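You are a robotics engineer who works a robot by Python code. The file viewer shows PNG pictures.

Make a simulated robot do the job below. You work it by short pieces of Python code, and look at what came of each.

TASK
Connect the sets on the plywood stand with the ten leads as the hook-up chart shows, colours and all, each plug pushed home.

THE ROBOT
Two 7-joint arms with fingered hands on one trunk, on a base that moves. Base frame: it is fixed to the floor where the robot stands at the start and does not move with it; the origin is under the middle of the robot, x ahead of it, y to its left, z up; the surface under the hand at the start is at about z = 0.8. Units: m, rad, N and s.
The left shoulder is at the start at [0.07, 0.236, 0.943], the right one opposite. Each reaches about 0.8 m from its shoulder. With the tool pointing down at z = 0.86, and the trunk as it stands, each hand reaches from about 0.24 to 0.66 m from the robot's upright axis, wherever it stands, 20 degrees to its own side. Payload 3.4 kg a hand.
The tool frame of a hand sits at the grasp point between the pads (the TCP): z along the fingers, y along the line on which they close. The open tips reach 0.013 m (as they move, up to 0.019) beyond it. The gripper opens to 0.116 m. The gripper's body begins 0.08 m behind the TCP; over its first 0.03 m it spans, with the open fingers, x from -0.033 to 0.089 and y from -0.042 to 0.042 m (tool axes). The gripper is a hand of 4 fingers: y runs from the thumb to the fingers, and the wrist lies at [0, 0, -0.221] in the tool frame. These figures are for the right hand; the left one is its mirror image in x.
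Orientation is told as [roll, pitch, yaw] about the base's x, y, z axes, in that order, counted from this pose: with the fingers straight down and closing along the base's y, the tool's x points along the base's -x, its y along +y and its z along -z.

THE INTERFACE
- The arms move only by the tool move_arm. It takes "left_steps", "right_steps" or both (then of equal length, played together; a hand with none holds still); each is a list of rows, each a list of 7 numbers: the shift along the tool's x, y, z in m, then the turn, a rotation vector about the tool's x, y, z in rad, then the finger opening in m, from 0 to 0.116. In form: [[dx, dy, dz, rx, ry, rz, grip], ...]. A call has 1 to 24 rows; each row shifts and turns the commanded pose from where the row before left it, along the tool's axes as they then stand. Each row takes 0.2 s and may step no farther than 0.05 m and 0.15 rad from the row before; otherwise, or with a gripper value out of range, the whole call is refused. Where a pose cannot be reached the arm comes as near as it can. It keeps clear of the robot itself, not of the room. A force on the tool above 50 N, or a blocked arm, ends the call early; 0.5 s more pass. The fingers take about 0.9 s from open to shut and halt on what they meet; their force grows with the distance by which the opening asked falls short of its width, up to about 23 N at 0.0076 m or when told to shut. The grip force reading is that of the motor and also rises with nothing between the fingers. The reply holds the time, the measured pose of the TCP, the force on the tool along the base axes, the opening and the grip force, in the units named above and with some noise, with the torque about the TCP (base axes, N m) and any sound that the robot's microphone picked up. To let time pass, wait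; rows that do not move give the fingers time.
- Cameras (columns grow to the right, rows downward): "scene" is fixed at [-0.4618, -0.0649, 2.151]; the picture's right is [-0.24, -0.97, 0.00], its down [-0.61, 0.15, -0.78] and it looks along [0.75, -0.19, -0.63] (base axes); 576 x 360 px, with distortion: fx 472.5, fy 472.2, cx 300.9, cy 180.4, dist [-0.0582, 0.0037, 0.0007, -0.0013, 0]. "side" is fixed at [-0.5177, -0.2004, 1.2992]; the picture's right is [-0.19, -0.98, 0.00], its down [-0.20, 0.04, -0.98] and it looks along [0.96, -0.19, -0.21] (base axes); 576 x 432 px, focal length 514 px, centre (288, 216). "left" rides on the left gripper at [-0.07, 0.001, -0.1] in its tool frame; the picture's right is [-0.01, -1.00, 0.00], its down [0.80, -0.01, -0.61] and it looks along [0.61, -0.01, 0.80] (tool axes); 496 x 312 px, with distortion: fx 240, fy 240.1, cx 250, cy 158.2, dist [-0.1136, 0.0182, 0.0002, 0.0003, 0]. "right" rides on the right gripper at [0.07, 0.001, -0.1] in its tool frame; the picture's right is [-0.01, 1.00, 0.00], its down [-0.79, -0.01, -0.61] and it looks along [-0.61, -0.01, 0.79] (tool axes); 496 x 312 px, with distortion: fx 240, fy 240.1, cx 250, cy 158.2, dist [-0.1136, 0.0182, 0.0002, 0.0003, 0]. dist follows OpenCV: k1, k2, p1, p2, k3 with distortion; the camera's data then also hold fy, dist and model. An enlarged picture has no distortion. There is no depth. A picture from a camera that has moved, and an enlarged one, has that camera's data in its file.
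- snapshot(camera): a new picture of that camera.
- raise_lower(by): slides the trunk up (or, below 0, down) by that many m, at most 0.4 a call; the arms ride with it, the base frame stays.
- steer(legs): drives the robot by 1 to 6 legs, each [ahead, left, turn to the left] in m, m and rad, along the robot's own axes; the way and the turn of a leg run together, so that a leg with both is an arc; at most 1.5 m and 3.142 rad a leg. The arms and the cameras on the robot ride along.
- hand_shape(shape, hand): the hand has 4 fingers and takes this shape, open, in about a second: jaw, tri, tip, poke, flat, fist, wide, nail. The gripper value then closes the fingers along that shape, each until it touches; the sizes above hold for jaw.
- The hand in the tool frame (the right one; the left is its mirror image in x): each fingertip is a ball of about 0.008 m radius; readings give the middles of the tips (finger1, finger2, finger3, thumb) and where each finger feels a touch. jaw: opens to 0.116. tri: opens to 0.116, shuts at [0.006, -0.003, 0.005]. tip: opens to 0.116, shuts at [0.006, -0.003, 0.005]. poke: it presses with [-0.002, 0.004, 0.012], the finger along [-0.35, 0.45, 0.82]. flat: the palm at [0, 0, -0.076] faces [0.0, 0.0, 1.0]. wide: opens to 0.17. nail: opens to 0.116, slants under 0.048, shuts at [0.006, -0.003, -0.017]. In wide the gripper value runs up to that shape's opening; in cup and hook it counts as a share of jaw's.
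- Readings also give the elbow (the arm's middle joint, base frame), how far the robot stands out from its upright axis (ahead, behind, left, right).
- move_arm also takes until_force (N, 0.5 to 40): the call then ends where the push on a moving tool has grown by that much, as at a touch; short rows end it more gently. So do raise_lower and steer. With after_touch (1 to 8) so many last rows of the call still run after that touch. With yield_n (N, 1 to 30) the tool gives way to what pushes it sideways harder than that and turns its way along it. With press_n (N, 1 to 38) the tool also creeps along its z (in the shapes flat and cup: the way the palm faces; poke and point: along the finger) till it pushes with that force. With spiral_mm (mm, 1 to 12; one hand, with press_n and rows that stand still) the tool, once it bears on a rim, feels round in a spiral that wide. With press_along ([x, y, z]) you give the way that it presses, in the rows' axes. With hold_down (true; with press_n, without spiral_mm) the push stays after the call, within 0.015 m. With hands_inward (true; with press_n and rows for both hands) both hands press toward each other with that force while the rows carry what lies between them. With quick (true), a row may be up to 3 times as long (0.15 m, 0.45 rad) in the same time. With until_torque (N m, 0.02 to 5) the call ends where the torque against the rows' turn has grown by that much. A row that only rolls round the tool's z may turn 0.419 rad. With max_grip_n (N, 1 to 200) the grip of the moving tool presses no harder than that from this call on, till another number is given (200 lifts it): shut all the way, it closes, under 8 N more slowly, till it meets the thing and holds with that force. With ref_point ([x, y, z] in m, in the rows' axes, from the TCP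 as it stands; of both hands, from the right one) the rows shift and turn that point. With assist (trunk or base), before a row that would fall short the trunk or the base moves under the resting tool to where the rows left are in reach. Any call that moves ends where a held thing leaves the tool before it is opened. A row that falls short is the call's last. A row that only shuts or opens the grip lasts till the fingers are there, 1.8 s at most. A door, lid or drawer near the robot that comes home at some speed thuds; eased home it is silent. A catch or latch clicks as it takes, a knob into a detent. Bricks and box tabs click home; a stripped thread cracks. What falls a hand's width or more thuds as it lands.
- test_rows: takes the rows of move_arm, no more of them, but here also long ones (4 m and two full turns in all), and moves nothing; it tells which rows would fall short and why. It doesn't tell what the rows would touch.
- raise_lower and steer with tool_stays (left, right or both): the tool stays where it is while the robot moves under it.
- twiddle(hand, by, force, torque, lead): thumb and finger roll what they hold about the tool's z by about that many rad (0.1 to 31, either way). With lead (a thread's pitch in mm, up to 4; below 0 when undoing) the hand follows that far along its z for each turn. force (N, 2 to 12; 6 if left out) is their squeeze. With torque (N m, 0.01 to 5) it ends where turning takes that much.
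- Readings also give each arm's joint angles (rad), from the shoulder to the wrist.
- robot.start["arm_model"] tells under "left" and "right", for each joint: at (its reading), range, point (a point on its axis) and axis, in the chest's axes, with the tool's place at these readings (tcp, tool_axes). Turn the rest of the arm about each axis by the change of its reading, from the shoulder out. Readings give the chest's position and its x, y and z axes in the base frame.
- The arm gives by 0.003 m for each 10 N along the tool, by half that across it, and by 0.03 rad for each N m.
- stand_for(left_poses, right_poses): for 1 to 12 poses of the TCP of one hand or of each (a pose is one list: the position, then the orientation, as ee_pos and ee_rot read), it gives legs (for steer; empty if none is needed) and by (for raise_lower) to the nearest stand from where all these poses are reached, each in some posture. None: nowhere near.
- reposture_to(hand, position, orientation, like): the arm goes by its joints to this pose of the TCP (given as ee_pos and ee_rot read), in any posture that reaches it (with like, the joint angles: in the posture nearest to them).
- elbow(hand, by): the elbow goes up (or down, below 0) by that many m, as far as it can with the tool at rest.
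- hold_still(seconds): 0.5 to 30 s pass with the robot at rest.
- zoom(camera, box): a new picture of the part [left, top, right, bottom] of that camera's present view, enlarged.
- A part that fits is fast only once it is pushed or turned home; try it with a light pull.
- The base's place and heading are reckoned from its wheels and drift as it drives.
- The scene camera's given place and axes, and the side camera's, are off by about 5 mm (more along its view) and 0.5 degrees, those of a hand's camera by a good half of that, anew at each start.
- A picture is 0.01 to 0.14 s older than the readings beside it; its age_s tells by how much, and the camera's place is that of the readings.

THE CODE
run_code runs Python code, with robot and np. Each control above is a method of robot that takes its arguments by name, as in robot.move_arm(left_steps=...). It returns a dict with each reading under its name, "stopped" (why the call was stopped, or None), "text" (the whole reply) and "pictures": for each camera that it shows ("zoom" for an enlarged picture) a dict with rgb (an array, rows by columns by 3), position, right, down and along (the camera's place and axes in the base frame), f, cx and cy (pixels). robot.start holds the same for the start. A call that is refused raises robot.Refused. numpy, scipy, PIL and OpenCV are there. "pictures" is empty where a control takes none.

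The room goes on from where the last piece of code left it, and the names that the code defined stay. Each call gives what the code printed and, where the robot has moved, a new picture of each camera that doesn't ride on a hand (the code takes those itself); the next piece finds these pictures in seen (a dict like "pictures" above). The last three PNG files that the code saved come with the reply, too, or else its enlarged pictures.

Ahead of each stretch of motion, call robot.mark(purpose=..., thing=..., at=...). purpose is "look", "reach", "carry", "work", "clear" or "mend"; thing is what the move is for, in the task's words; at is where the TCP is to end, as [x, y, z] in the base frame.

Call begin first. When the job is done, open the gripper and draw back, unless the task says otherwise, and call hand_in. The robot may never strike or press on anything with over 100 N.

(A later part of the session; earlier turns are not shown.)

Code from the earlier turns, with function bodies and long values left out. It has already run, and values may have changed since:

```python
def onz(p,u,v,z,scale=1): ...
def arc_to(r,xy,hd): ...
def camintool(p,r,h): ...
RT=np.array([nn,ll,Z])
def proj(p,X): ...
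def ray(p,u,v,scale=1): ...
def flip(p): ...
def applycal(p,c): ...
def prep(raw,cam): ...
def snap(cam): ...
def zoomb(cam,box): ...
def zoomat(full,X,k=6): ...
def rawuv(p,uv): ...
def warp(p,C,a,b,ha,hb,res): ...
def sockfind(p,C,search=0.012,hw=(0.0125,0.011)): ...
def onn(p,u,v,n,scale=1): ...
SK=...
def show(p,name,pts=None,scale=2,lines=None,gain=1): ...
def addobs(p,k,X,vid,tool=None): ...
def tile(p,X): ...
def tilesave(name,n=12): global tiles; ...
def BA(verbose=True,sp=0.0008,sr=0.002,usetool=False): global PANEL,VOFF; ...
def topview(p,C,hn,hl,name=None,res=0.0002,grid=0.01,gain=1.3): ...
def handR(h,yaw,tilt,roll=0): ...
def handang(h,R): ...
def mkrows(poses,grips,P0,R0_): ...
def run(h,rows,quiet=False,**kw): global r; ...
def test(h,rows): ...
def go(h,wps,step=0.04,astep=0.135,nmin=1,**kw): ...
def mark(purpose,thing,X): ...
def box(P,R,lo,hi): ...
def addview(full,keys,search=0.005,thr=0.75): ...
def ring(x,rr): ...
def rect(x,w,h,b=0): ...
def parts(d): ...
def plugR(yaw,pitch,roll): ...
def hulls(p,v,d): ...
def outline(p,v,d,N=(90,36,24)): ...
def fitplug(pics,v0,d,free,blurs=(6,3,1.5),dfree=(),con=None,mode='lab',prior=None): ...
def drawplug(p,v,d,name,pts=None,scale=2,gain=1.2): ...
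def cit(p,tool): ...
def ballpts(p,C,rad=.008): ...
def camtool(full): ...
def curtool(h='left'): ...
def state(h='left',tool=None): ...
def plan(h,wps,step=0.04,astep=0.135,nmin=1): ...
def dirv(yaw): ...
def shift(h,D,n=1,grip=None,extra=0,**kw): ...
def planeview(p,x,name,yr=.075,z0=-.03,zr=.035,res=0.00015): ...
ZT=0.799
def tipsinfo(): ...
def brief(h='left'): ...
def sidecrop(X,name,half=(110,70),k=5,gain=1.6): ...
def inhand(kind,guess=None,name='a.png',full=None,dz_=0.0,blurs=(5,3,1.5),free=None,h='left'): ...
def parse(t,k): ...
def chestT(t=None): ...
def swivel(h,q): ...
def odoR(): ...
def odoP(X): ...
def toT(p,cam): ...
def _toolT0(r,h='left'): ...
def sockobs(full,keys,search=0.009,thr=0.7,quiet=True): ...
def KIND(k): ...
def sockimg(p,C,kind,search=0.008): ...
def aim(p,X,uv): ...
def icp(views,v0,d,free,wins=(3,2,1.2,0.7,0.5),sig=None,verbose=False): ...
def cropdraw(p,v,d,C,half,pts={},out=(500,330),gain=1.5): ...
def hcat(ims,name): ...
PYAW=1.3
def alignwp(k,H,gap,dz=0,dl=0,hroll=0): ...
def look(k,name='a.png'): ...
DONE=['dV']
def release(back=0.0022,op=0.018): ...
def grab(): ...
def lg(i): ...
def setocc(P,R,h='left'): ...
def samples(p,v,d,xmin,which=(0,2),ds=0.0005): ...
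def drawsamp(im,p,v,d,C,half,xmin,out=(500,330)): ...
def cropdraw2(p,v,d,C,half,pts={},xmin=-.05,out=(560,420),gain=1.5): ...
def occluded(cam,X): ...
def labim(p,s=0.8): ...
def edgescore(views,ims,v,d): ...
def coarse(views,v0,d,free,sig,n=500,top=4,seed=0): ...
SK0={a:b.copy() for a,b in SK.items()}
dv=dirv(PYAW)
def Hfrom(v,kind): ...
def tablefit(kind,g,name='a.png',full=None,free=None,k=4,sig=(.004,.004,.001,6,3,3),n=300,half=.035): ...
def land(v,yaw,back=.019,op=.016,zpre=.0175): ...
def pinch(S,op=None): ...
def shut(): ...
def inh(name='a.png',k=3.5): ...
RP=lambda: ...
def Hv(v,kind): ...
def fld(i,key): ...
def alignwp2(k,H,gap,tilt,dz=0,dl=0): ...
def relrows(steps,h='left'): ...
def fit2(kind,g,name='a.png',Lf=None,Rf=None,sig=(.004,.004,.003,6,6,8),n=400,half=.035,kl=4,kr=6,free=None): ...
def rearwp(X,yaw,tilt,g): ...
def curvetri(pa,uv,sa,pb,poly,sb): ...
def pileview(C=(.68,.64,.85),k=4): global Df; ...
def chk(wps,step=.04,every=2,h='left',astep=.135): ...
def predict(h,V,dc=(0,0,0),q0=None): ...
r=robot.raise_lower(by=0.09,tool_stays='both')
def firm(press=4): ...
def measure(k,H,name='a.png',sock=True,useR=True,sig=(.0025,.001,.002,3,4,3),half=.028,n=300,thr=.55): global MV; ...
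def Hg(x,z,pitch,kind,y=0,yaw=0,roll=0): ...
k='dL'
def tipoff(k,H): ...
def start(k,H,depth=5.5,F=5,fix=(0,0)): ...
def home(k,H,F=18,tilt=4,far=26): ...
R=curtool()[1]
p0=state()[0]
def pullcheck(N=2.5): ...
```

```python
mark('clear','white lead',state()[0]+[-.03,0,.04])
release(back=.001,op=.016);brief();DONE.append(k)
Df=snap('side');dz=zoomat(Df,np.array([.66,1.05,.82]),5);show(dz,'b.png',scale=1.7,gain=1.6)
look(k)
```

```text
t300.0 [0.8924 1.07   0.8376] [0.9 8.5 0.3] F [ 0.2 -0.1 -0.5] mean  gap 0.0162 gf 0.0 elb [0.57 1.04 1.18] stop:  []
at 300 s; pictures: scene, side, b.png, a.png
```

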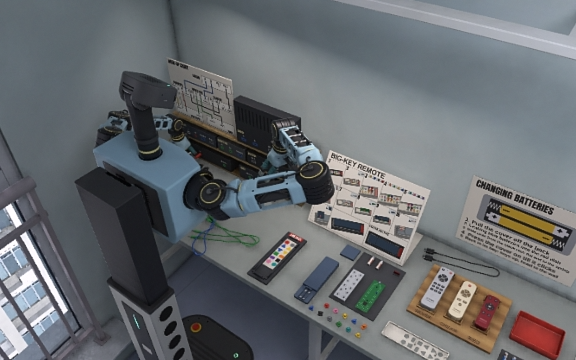

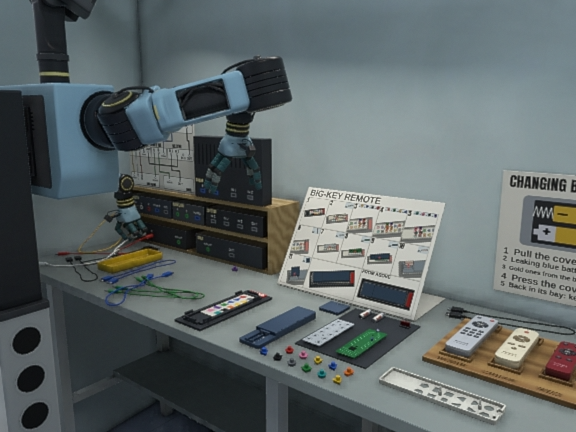

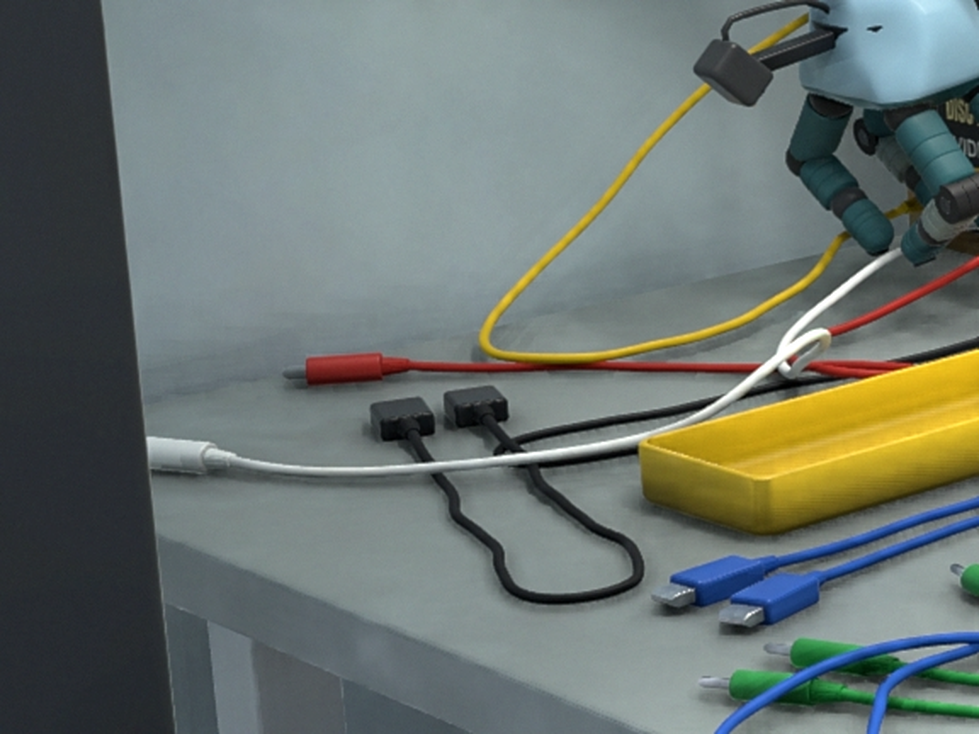

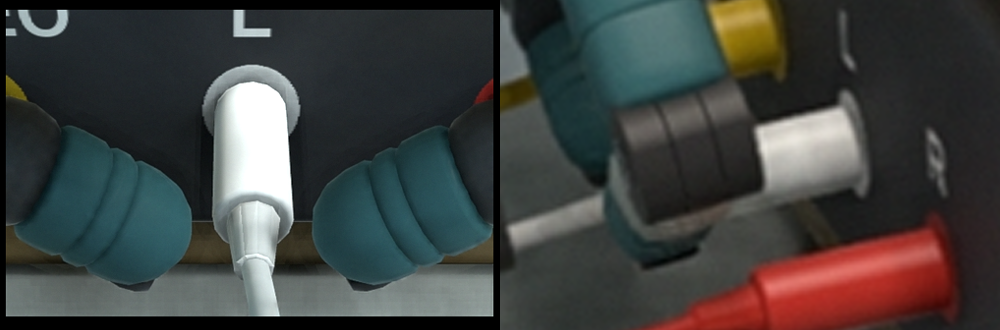

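```python
A=onz(dz,150,452,.805,1.7);B=onz(dz,207,458,.805,1.7);C=onz(dz,290,471,.801,1.7);print(A,B,C,np.degrees(np.arctan2(*(A-B)[[1,0]])))
yaw=np.degrees(np.arctan2(*(A-B)[[1,0]]));S=B-.005*dirv(yaw)
wps=[[.875,1.068,.872,2,7,0,.016],[.76,1.04,.905,50,2,0,.015],[.62,1.04,.89,105,0,0,.013],[S[0]+.003,S[1]-.004,.852,yaw,0,0,.012]]
chk(wps,step=.035,every=3)
```

```text
[0.5443 1.0906 0.805 ] [0.5545 1.0666 0.805 ] [0.5727 1.0395 0.801 ] 113.14655581468755
18 every row is in reach
left fingertips at the last pose, as now bent (base frame): [[1.168, 0.226, 0.853], [1.184, 0.26, 0.854], [1.156, 0.275, 0.853], [1.139, 0.24, 0.853]]
[[ 0.89  1.07  0.85  0.57  1.05  1.19  0.    1.11  0.97 -1.58  1.    1.55 -0.97 -1.53]
 [ 0.82  1.05  0.9   0.52  1.08  1.22  0.    1.18  1.22 -1.61  1.46  1.43 -1.09 -0.98]
 [ 0.78  1.04  0.9   0.49  1.09  1.23  0.    1.18  1.34 -1.62  1.68  1.38 -1.13 -0.47]
 [ 0.73  1.04  0.9   0.46  1.1   1.24  0.    1.15  1.46 -1.63  1.85  1.35 -1.12 -0.03]
 [ 0.68  1.04  0.9   0.43  1.11  1.26  0.    1.11  1.58 -1.66  1.98  1.32 -1.07  0.39]
 [ 0.6   1.04  0.88  0.38  1.11  1.28  0.    1.03  1.76 -1.76  2.13  1.22 -0.92  0.78]]
at 300 s; pictures: scene, side
```

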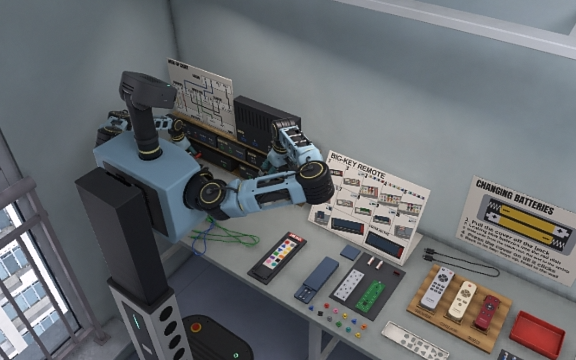

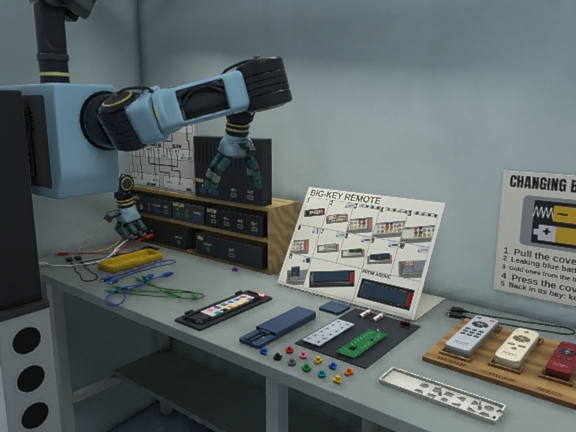

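```python
wps[0]=[.866,1.064,.864,2,7,0,.016];wps[1]=[.76,1.03,.90,45,2,0,.015]
mark('reach','white lead, second plug',[S[0],S[1],.81])
go('left',wps,step=.035)
Lf=snap('left');show(Lf,'b.png',scale=2,gain=1.4)
v=tablefit('rca',[A[0],A[1],yaw],full=Lf,k=4,sig=(.005,.006,.001,8,3,3),n=500)
```

```text
t304.2 [0.5577 1.0643 0.8519] [113.   -0.2  -0.2] F [-0.4  0.1 -1. ] mean  gap 0.0122 gf 0.0 elb [0.37 1.1  1.29] stop:  []
on table [  0.5426   1.0982   0.805  114.9194   0.       0.    ] [(146, 0.1, 0.02)] 0.75
at 304 s; pictures: scene, side, b.png, a.png
```

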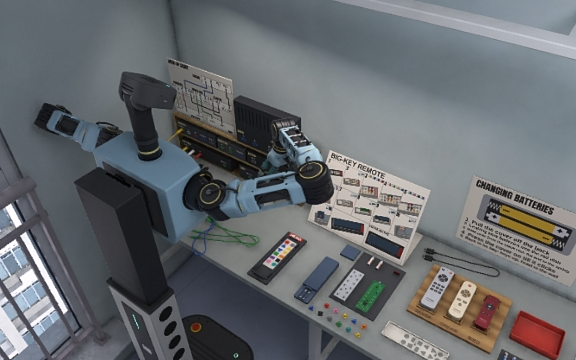

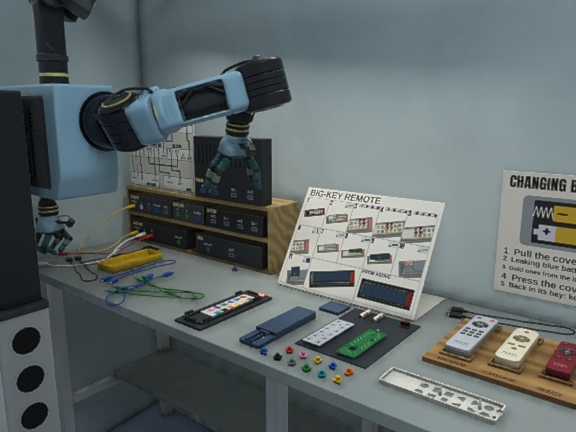

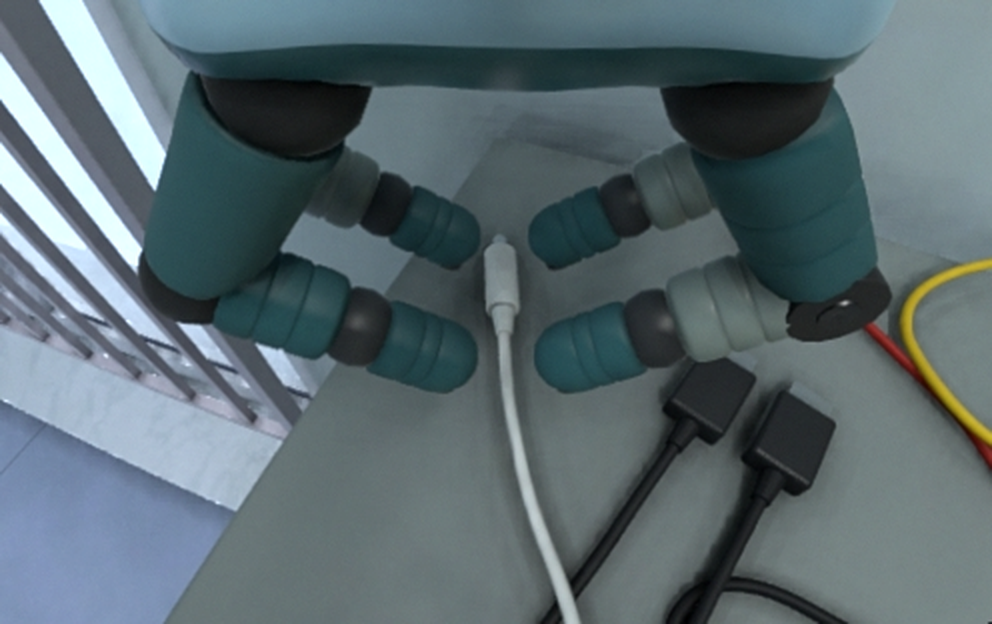

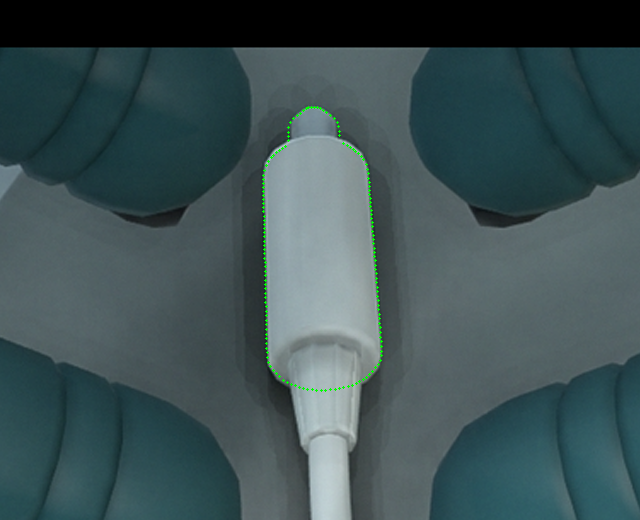

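```python
def take(v,yaw,back=.0318,tilt=-1.5,op=.011,zmax=.8102):
    S=v[:3]-back*dirv(v[3]);p,a=state();wp=[[S[0],S[1],ZT+.0175,yaw,tilt,0,op]]
    if p[2]>ZT+.045: wp=[[S[0],S[1],ZT+.031,yaw,tilt,0,op]]+wp
    go('left',wp,step=.013,astep=.07,max_grip_n=6);pinch(S)
    if state()[0][2]>zmax: tipsinfo();inh('b.png',2.2);print('HELD UP');return False
    firm();return True
def held():
    t=r.get('left_touch');return bool(t and t[1] and t[2])
def lift(h=.024):
    shift('left',[0,0,h],n=4);tipsinfo();ok=held()
    if not ok: inh('b.png',2.2);print('NOT HELD')
    return ok
k='cL';SK[k]=np.array([.9255,1.0805,.9325]);SK0[k]=SK[k].copy()
pre=[*(SK[k]-dirv(PYAW)*.066+[0,0,.001]),PYAW,3,0,0]
if take(v,117):
    mark('carry','white lead to converter L socket',pre)
    if lift():
        wps=[[.59,1.055,.875,95,0,0,0],[.69,1.05,.92,45,1,0,0],[.80,1.07,.937,8,3,0,0],pre]
        go('left',wps,step=.025);tipsinfo()
        H,v=measure(k,Hg(33.5,1,5,'rca'))
```

```text
t305.4 [0.5563 1.0693 0.8155] [117.3  -1.6   0.5] F [0.6 0.5 0.1] mean  gap 0.0117 gf 0.1 elb [0.39 1.11 1.27] stop:  []
t307.4 [0.5556 1.0688 0.8069] [117.2  -1.5   0.3] F [0.3 0.9 0.2] mean  gap 0.0117 gf 0.1 elb [0.4  1.11 1.27] stop: stopped in row 6 (left hand): the force on the tool changed by as much as was asked; the c []
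t309.1 [0.5562 1.0681 0.8083] [117.2  -1.6   0.4] F [-0.8 -0.1  1.7] mean [-0.9 -0.   4.5] gap 0.0003 gf 4.9 elb [0.4  1.11 1.27] stop:  []
   tips [[-0.0187, 0.0079, -0.016], [0.0191, 0.0091, -0.0181], [0.0185, -0.0077, -0.018], [-0.0193, -0.0037, -0.0164]] touch [None, [0.0186, 0.0033, -0.016], [0.0198, -0.0028, -0.0157], None]
t310.2 [0.5561 1.068  0.8085] [117.2  -1.5   0.4] F [-1.2 -0.6  2.8] mean [-1.2 -0.1  2.5] gap 0.0003 gf 5.1 elb [0.4  1.11 1.27] stop:  []
   tips [[-0.0187, 0.0079, -0.016], [0.0191, 0.0091, -0.0181], [0.0185, -0.0077, -0.018], [-0.0193, -0.0037, -0.0164]] touch [None, [0.0192, 0.0035, -0.0159], [0.0205, -0.0028, -0.0158], None]
t311.6 [0.5558 1.0686 0.8306] [117.2  -1.5   0.4] F [0.3 0.1 0. ] mean  gap 0.0003 gf 10.1 elb [0.38 1.1  1.28] stop:  []
   tips [[-0.0187, 0.0079, -0.016], [0.0184, 0.0081, -0.0189], [0.0187, -0.0069, -0.0194], [-0.0193, -0.0037, -0.0164]] touch [None, [0.022, 0.0037, -0.011], [0.0229, -0.0039, -0.0109], None]
t315.8 [0.8609 1.0738 0.9341] [1.4 3.2 0.2] F [ 0.7  0.6 -0.8] mean  gap 0.0003 gf 21.6 elb [0.53 1.07 1.22] stop:  []
   tips [[-0.0194, 0.0073, -0.0166], [0.0187, 0.0046, -0.0199], [0.0187, -0.005, -0.0196], [-0.0193, -0.0037, -0.0164]] touch None
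socket off prior by [ 1.3 -0.3  0.8]
right cam socket off (mm) [-0.   0.4] 0.84
in hand [31.9  0.3 -2.6] [1.6 1.7 0.1] | world ang [2.9 4.9 0.2] | socket-tip (ahead,left,up) [24.8  5.  -6. ] [(10, 0.15, 0.06), (50, 0.18, -0.11)] 0.38
at 316 s; pictures: scene, side, a.png
```

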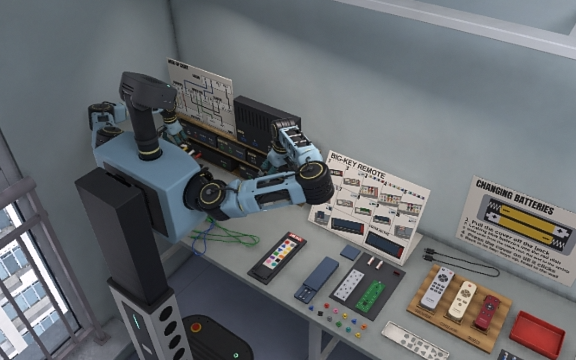

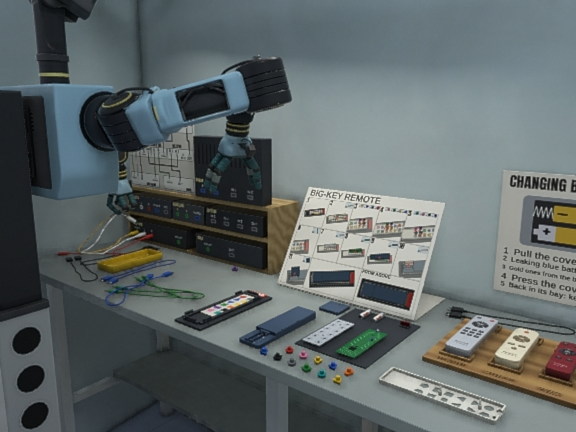

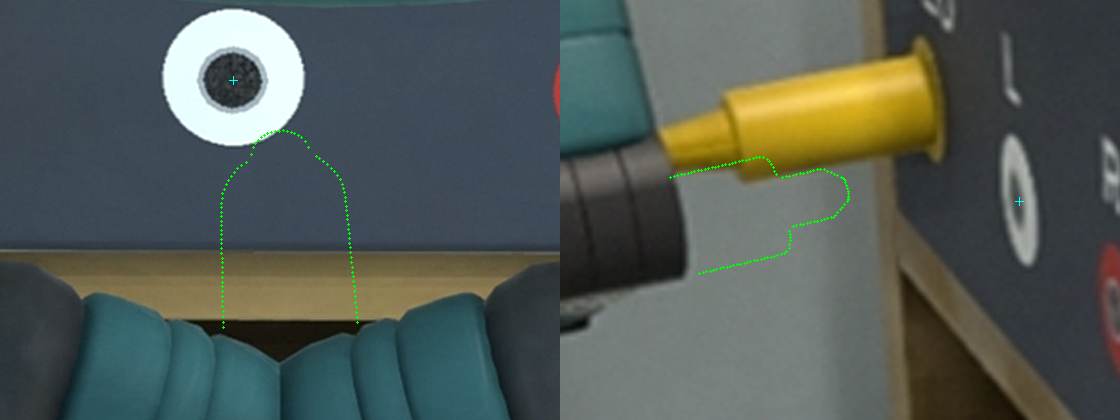

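```python
Lf=snap('left');show(Lf,'b.png',scale=2,gain=1.3)
Rf=snap('right');pr=zoomat(Rf,np.array([.80,1.06,.87]),3);show(pr,'a.png',scale=2,gain=1.4)
```

```text
at 316 s; pictures: b.png, a.png
```

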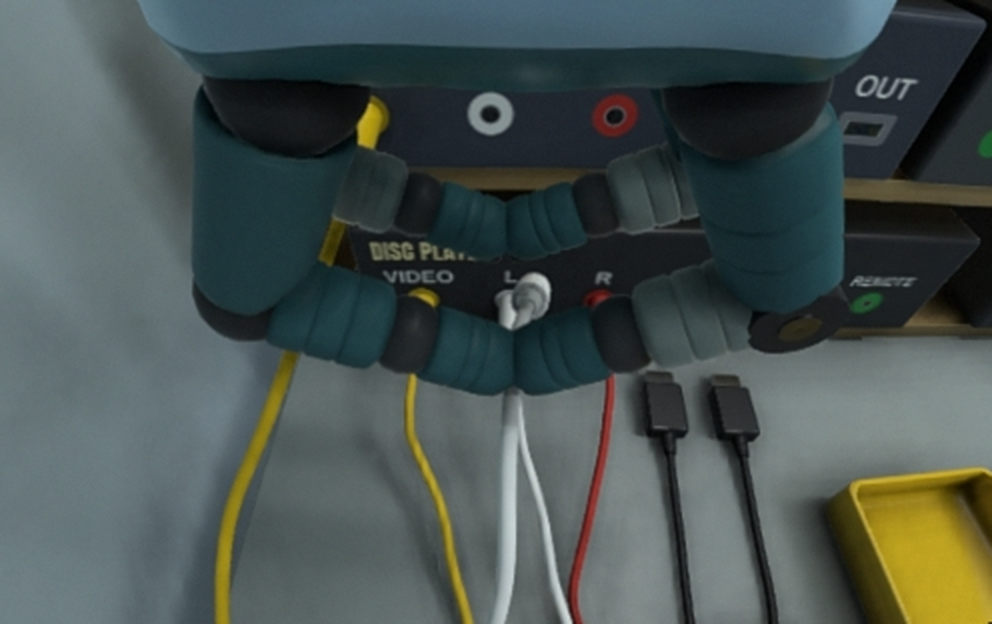

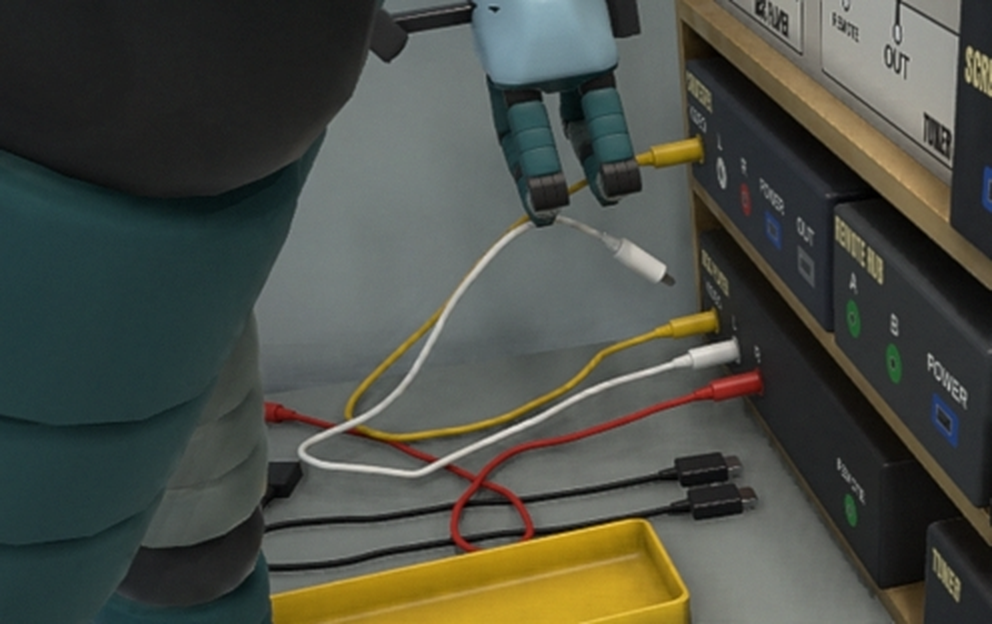

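```python
SK0[k]=SK[k].copy()
w=[.566,1.068,.826,98,14,0,0]
mark('mend','white lead, second plug',w)
wps=[[.78,1.06,.93,15,4,0,0],[.66,1.05,.90,60,8,0,0],[.578,1.06,.865,94,13,0,0],w]
go('left',wps,step=.028)
shift('left',[0,0,0],n=1,grip=.013)
Lf=snap('left');show(Lf,'b.png',scale=2,gain=1.4)
v=tablefit('rca',[.565,1.10,92],full=Lf,k=3,sig=(.008,.005,.001,12,3,3),n=600)
```

```text
t319.8 [0.5652 1.0743 0.827 ] [97.9 13.8  0.1] F [-0.2 -0.2 -0.9] mean  gap 0.0003 gf 21.9 elb [0.41 1.11 1.26] stop:  []
t320.7 [0.5654 1.0741 0.8273] [97.8 13.8  0.1] F [-0.1 -0.1 -0.5] mean [ 0.1  0.1 -0.1] gap 0.013 gf 0.1 elb [0.41 1.11 1.26] stop:  []
on table [ 0.5743  1.1015  0.805  86.3022  0.      0.    ] [(46, 0.14, -0.03)] 0.43
at 321 s; pictures: scene, side, b.png, a.png
```

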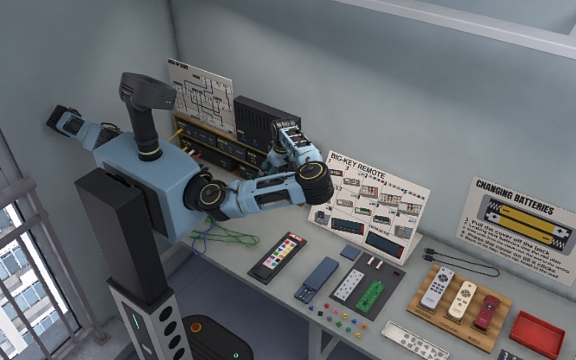

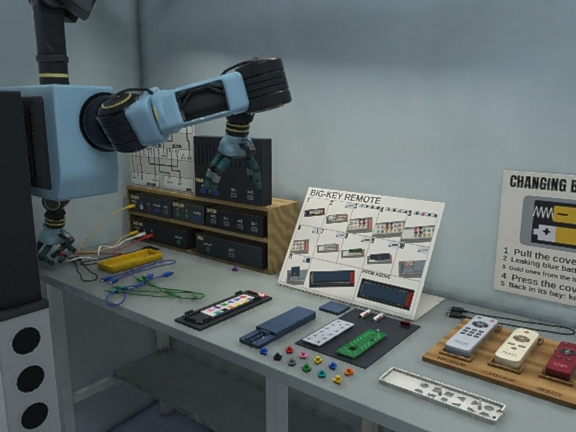

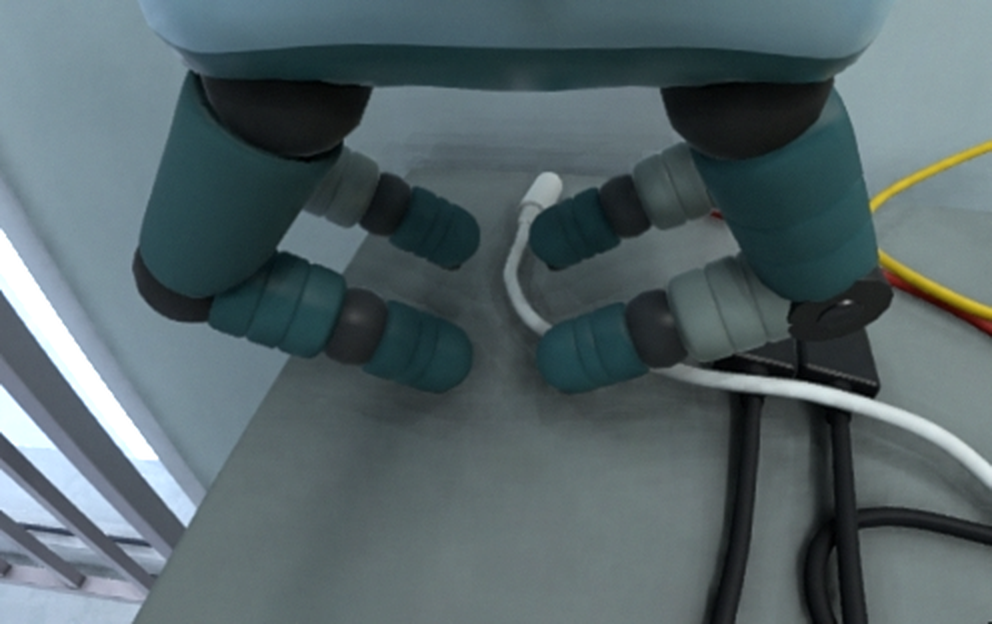

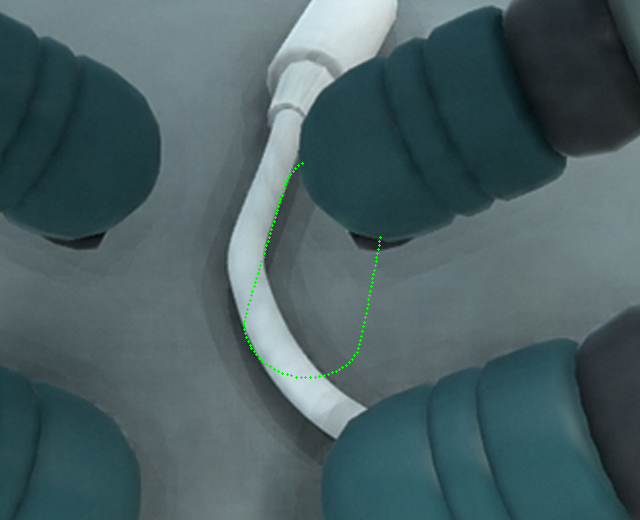

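```python
def guess(p,front,rear,z=ZT+.006,s=2):
    A=onz(p,*front,z,s);B=onz(p,*rear,z,s);return [A[0],A[1],np.degrees(np.arctan2(*(A-B)[[1,0]]))]
g=guess(Lf,(550,184),(531,212));print(g)
v=tablefit('rca',g,full=Lf,k=4,sig=(.003,.005,.001,6,3,3),n=400)
topview(Lf,[.59,1.11,ZT+.003],.08,.09,'b.png',res=.00025)
```

```text
[np.float64(0.5744870336810174), np.float64(1.1571417894248417), np.float64(77.62168936537525)]
on table [ 0.5741  1.1553  0.805  79.5898  0.      0.    ] [(88, 0.1, 0.04)] 0.69
at 321 s; pictures: a.png, b.png
```

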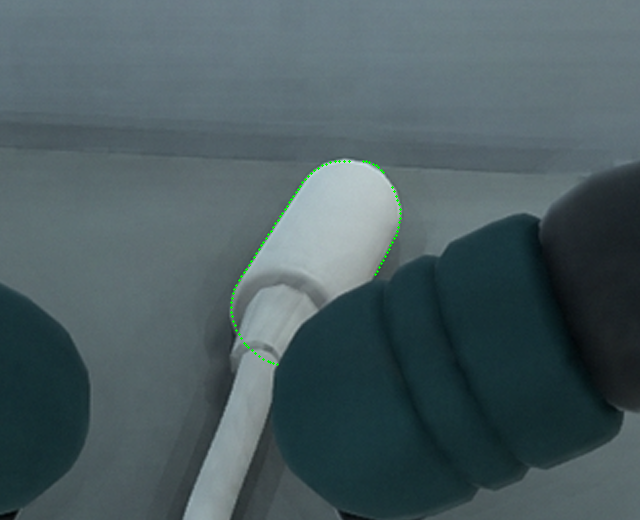

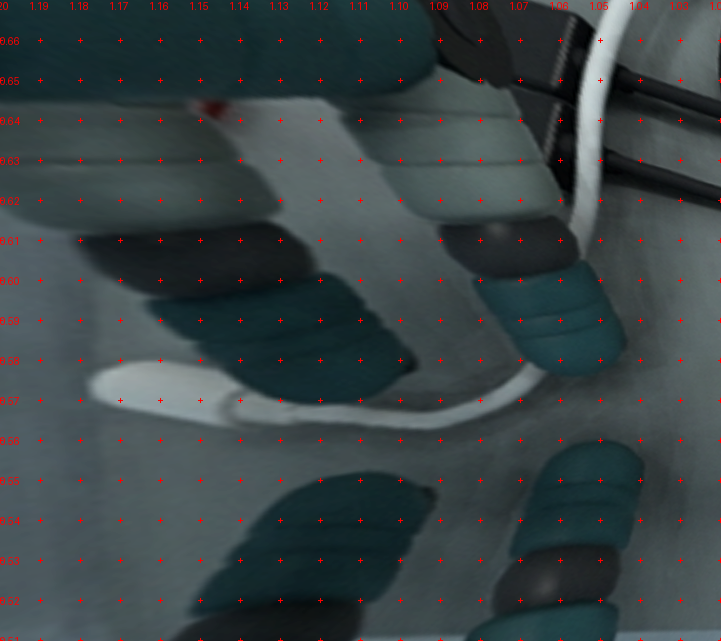

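```python
def firm(press=4):
    shift('left',[0,0,0],n=1,grip=0.0,press_n=press,max_grip_n=22,extra=3);tipsinfo()
    for i in range(5):
        if r['left_gripper_force']>=18.5: break
        shift('left',[0,0,0],n=2,grip=0.0,max_grip_n=22);tipsinfo()
mark('reach','white lead, second plug',[.568,1.124,.81])
ok=take(v,86,tilt=-2.5)
inh('b.png',2.2)
```

```text
t322.7 [0.5687 1.1236 0.8156] [86.  -2.6 -0.1] F [ 0.4 -0.3  0.4] mean  gap 0.0115 gf 0.0 elb [0.39 1.11 1.28] stop:  []
t324.6 [0.569  1.1225 0.8078] [86.  -2.4 -0.2] F [-0.4  0.9  0.5] mean  gap 0.0116 gf 0.0 elb [0.4  1.11 1.27] stop: stopped in row 6 (left hand): the force on the tool changed by as much as was asked; the c []
t326.9 [0.5689 1.1228 0.8072] [86.  -2.3 -0.1] F [ 0.2 -1.4  4.5] mean [ 0.1 -1.   4.2] gap 0.0001 gf 5.1 elb [0.4  1.11 1.27] stop:  []
   tips [[-0.0192, 0.0073, -0.0169], [0.0195, 0.0083, -0.0169], [0.0196, -0.0061, -0.0195], [-0.019, -0.0055, -0.0168]] touch [None, [0.0202, 0.0028, -0.0149], [0.02, -0.0017, -0.0156], None]
t327.4 [0.5689 1.1228 0.8072] [86.  -2.3 -0.1] F [-0.6  0.1  4.3] mean [ 0.1 -0.5  4.2] gap 0.0001 gf 5.0 elb [0.4  1.11 1.27] stop:  []
   tips [[-0.0192, 0.0073, -0.0169], [0.0195, 0.0083, -0.0169], [0.0196, -0.0061, -0.0195], [-0.019, -0.0055, -0.0168]] touch [None, [0.0194, 0.0025, -0.0146], [0.0207, -0.0016, -0.0171], None]
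t327.9 [0.5689 1.1228 0.8072] [86.  -2.3 -0.1] F [ 0.5 -1.1  4.3] mean [ 0.2 -1.   4.2] gap 0.0001 gf 5.3 elb [0.4  1.11 1.27] stop:  []
   tips [[-0.0192, 0.0073, -0.0169], [0.0195, 0.0083, -0.0169], [0.0196, -0.0061, -0.0195], [-0.019, -0.0055, -0.0168]] touch [None, [0.0202, 0.0035, -0.0149], [0.0204, -0.002, -0.0161], None]
t328.4 [0.5689 1.1228 0.8072] [86.  -2.3 -0.1] F [-0.2 -0.4  4. ] mean [ 0.1 -0.7  3.9] gap 0.0001 gf 4.9 elb [0.4  1.11 1.27] stop:  []
   tips [[-0.0192, 0.0073, -0.0169], [0.0195, 0.0083, -0.0169], [0.0196, -0.0061, -0.0195], [-0.019, -0.0055, -0.0168]] touch [None, [0.0196, 0.0032, -0.0149], [0.02, -0.0015, -0.0157], None]
t328.9 [0.5689 1.1228 0.8072] [86.  -2.3 -0.1] F [ 0.4 -0.6  3.8] mean [ 0.1 -1.   4.1] gap 0.0001 gf 4.7 elb [0.4  1.11 1.27] stop:  []
   tips [[-0.0192, 0.0073, -0.0169], [0.0195, 0.0083, -0.0169], [0.0196, -0.0061, -0.0195], [-0.019, -0.0055, -0.0168]] touch [None, [0.0197, 0.0029, -0.0154], [0.0206, -0.002, -0.0158], None]
t329.4 [0.5689 1.1228 0.8072] [86.  -2.3 -0.1] F [ 0.4 -0.   3.5] mean [-0.1 -0.4  4.5] gap 0.0001 gf 5.0 elb [0.4  1.11 1.27] stop:  []
   tips [[-0.0192, 0.0073, -0.0169], [0.0195, 0.0083, -0.0169], [0.0196, -0.0061, -0.0195], [-0.019, -0.0055, -0.0168]] touch [None, [0.0202, 0.0025, -0.0154], [0.0204, -0.0021, -0.0155], None]
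at 329 s; pictures: scene, side, b.png
```

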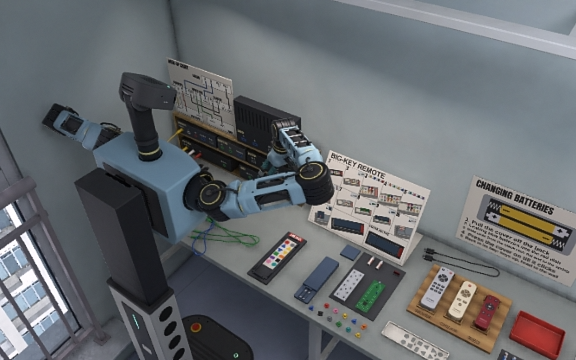

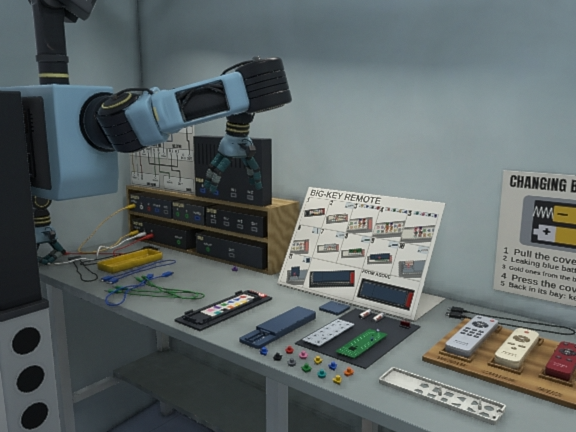

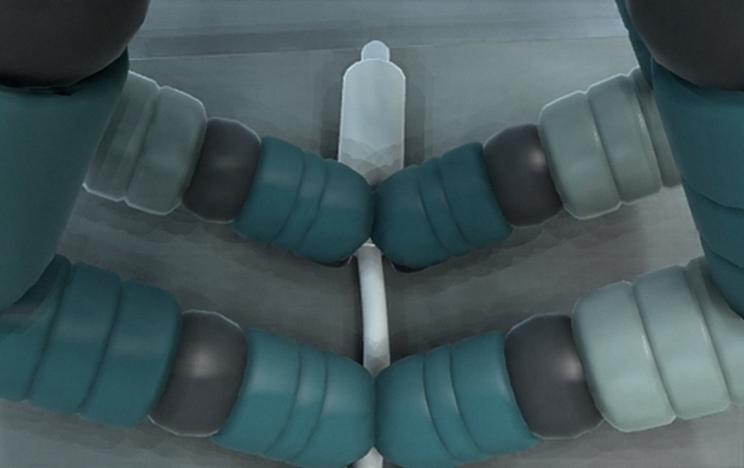

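```python
shift('left',[0,0,.0033],n=2,extra=4,max_grip_n=22);tipsinfo()
inh('b.png',3.5)
```

```text
t330.7 [0.5682 1.1244 0.8093] [86.  -2.4 -0.1] F [0.  0.5 1.9] mean [-0.1  0.7  1. ] gap 0.0001 gf 4.8 elb [0.4  1.11 1.27] stop:  []
   tips [[-0.0192, 0.0073, -0.0169], [0.0194, 0.0071, -0.0187], [0.0196, -0.0061, -0.0195], [-0.019, -0.0055, -0.0168]] touch [None, [0.0197, 0.0031, -0.0147], [0.0204, -0.0019, -0.0129], None]
at 331 s; pictures: scene, side, b.png
```

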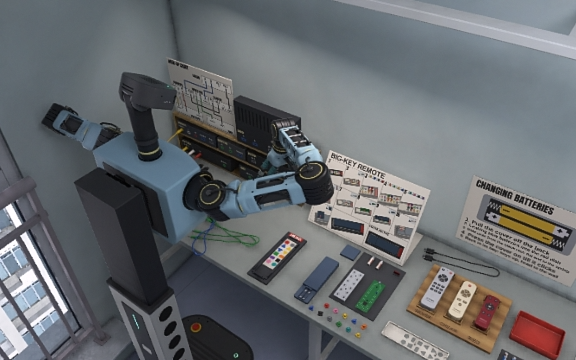

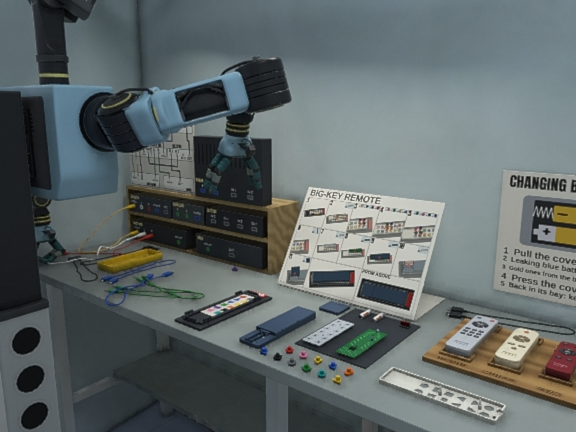

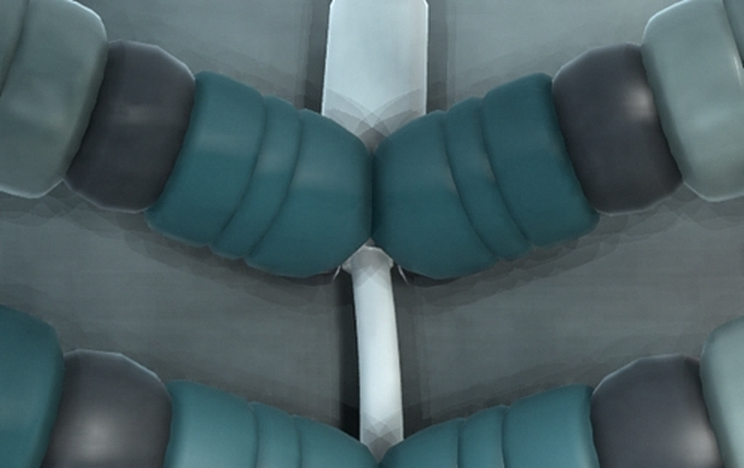

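```python
d_=dirv(86)
shift('left',[0,0,.0005],n=1,grip=.008)
shift('left',-d_*.0105+[0,0,.0005],n=2,grip=.008)
Lf=snap('left');v=tablefit('rca',[.571,1.157,86],full=Lf,k=3,sig=(.002,.003,.001,4,3,3),n=200,half=.04)
print((v[:3]-state()[0])@d_)
```

```text
t331.6 [0.5691 1.1236 0.8093] [85.9 -2.5 -0.1] F [-0.9  0.5  0.5] mean  gap 0.0087 gf 0.0 elb [0.4  1.11 1.27] stop:  []
t332.4 [0.5676 1.113  0.81  ] [86.  -2.4 -0.1] F [ 0.4 -0.3 -0.1] mean  gap 0.0088 gf 0.0 elb [0.4  1.11 1.27] stop:  []
on table [ 0.5715  1.1551  0.805  84.1973  0.      0.    ] [(142, 0.14, 0.13)] 0.77
0.042298974804445874
at 332 s; pictures: scene, side, a.png
```

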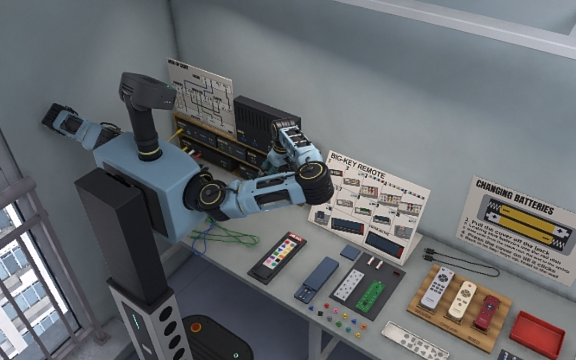

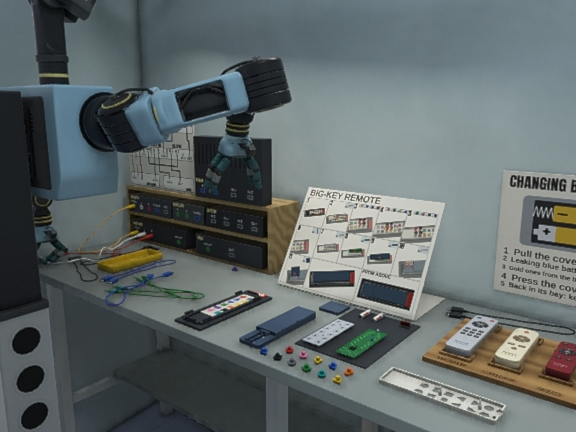

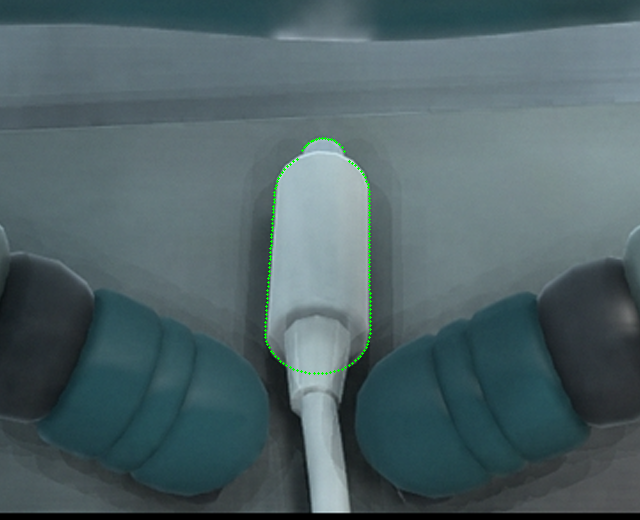

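```python
shift('left',-d_*.001+[0,0,-.003],n=1,grip=.008)
shift('left',[0,0,0],n=1,grip=0.0,press_n=3,max_grip_n=22,extra=2);tipsinfo()
inh('b.png',3.5)
```

```text
t333.0 [0.5679 1.1114 0.8067] [86.1 -2.5 -0.2] F [ 0.2 -0.1  0.1] mean  gap 0.0089 gf 0.1 elb [0.4  1.11 1.27] stop:  []
t334.2 [0.5677 1.1113 0.8065] [86.1 -2.4 -0.2] F [-1.4 -1.   2.7] mean [0.2 0.2 3.5] gap 0.0002 gf 21.5 elb [0.4  1.11 1.27] stop:  []
   tips [[-0.0189, 0.0053, -0.0158], [0.0193, 0.0056, -0.0174], [0.0183, -0.0061, -0.0174], [-0.0189, -0.0048, -0.0158]] touch None
at 334 s; pictures: scene, side, b.png
```

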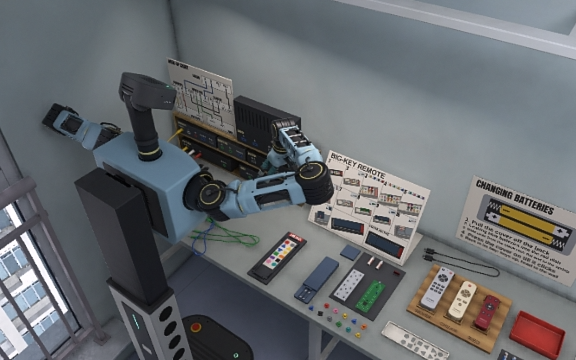

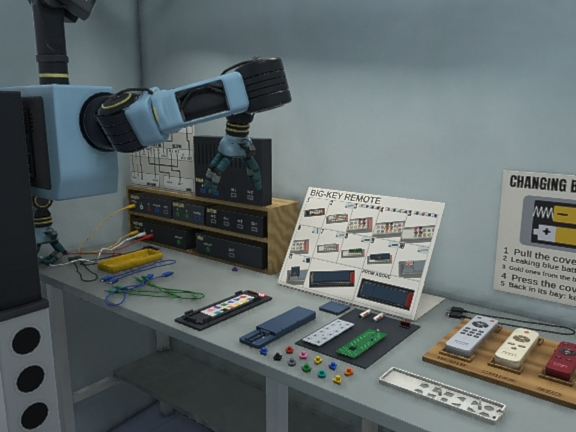

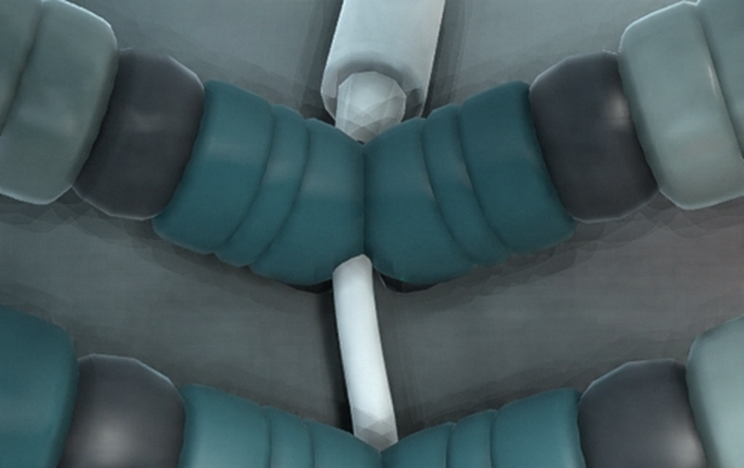

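```python
pre=[*(SK[k]-dirv(PYAW)*.078+[0,0,.003]),PYAW,10,0,0]
mark('carry','white lead to converter L socket',pre)
shift('left',[0,0,.028],n=4);tipsinfo();inh('b.png',2.2)
Df=snap('side');sidecrop(state()[0]+[0,0,-.005],'a.png',half=(100,60),k=4,gain=1.8)
```

```text
t335.7 [0.5676 1.1105 0.8355] [86.  -2.4 -0.1] F [ 0.7 -0.4  0.2] mean  gap 0.0002 gf 21.7 elb [0.38 1.11 1.29] stop:  []
   tips [[-0.0189, 0.0053, -0.0158], [0.0193, 0.0056, -0.0174], [0.0183, -0.0061, -0.0174], [-0.0189, -0.0048, -0.0158]] touch None
at 336 s; pictures: scene, side, b.png, a.png
```

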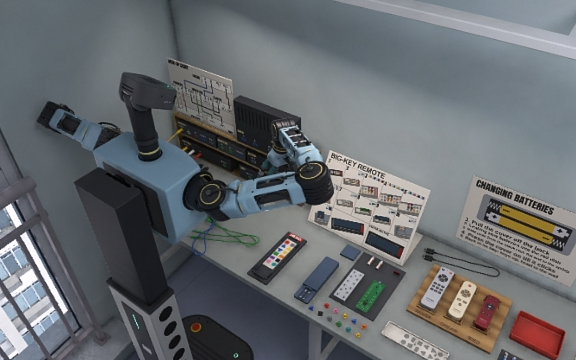

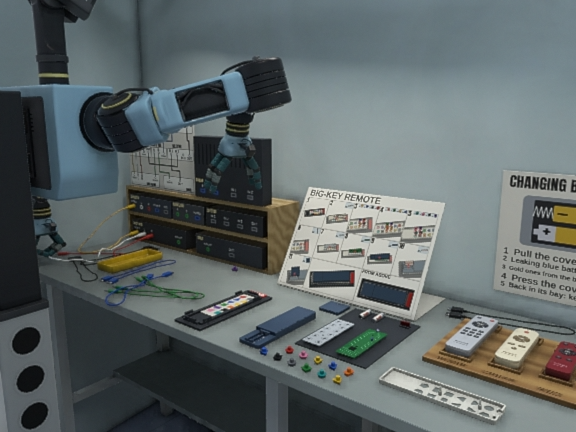

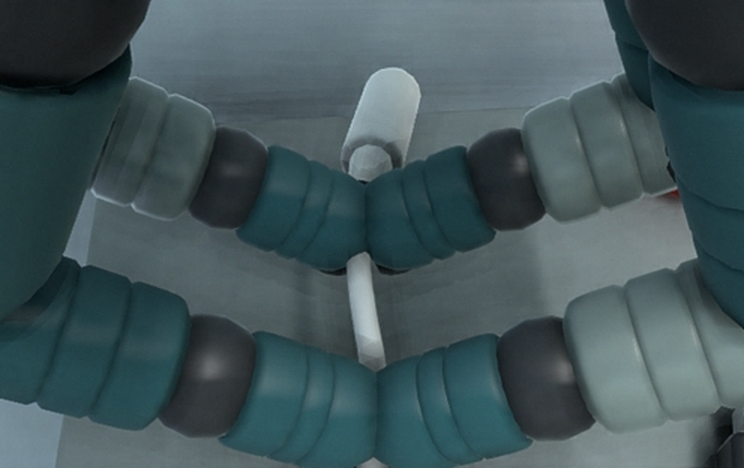

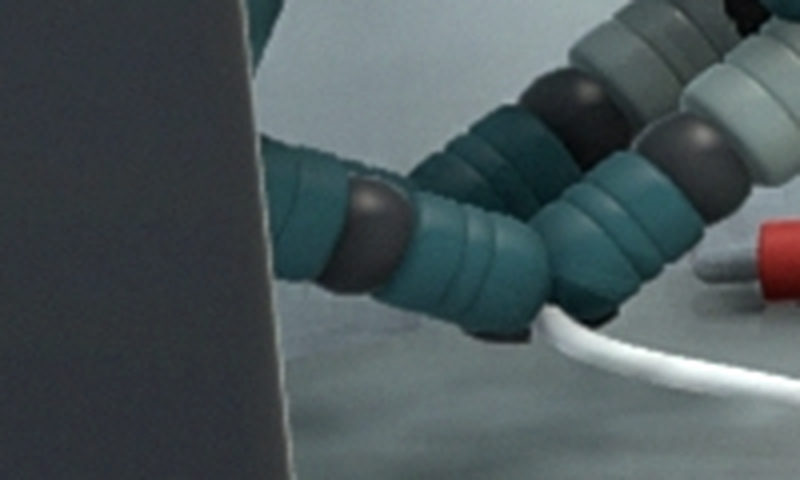

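```python
pre=[*(SK[k]-dirv(PYAW)*.076+[0,-.002,.005]),PYAW+5,14,0,0]
wps=[[.60,1.08,.875,75,2,0,0],[.69,1.06,.92,42,8,0,0],[.79,1.07,.938,11,13,0,0],pre]
go('left',wps,step=.025);tipsinfo()
H,v=measure(k,Hg(42,15,-15,'rca',y=5,yaw=-8),sig=(.002,.003,.003,5,5,3),n=500)
```

```text
t339.3 [0.852  1.0735 0.9365] [ 6.6 13.6 -0.1] F [-0.1 -0.1  0.1] mean  gap 0.0002 gf 22.2 elb [0.49 1.09 1.23] stop:  []
   tips [[-0.0189, 0.0053, -0.0158], [0.0193, 0.0056, -0.0174], [0.0183, -0.0061, -0.0174], [-0.0189, -0.0048, -0.0158]] touch None
socket not found
right cam socket off (mm) [-0.3  0.1] 0.87
in hand [43.8  3.   4.6] [-6.3 -4.9  0.4] | world ang [0.3 8.6 1.7] | socket-tip (ahead,left,up) [ 21.8   4.2 -10.5] [(81, 0.06, 0.05), (130, 0.16, 0.07)] 1.23
at 340 s; pictures: scene, side, a.png
```

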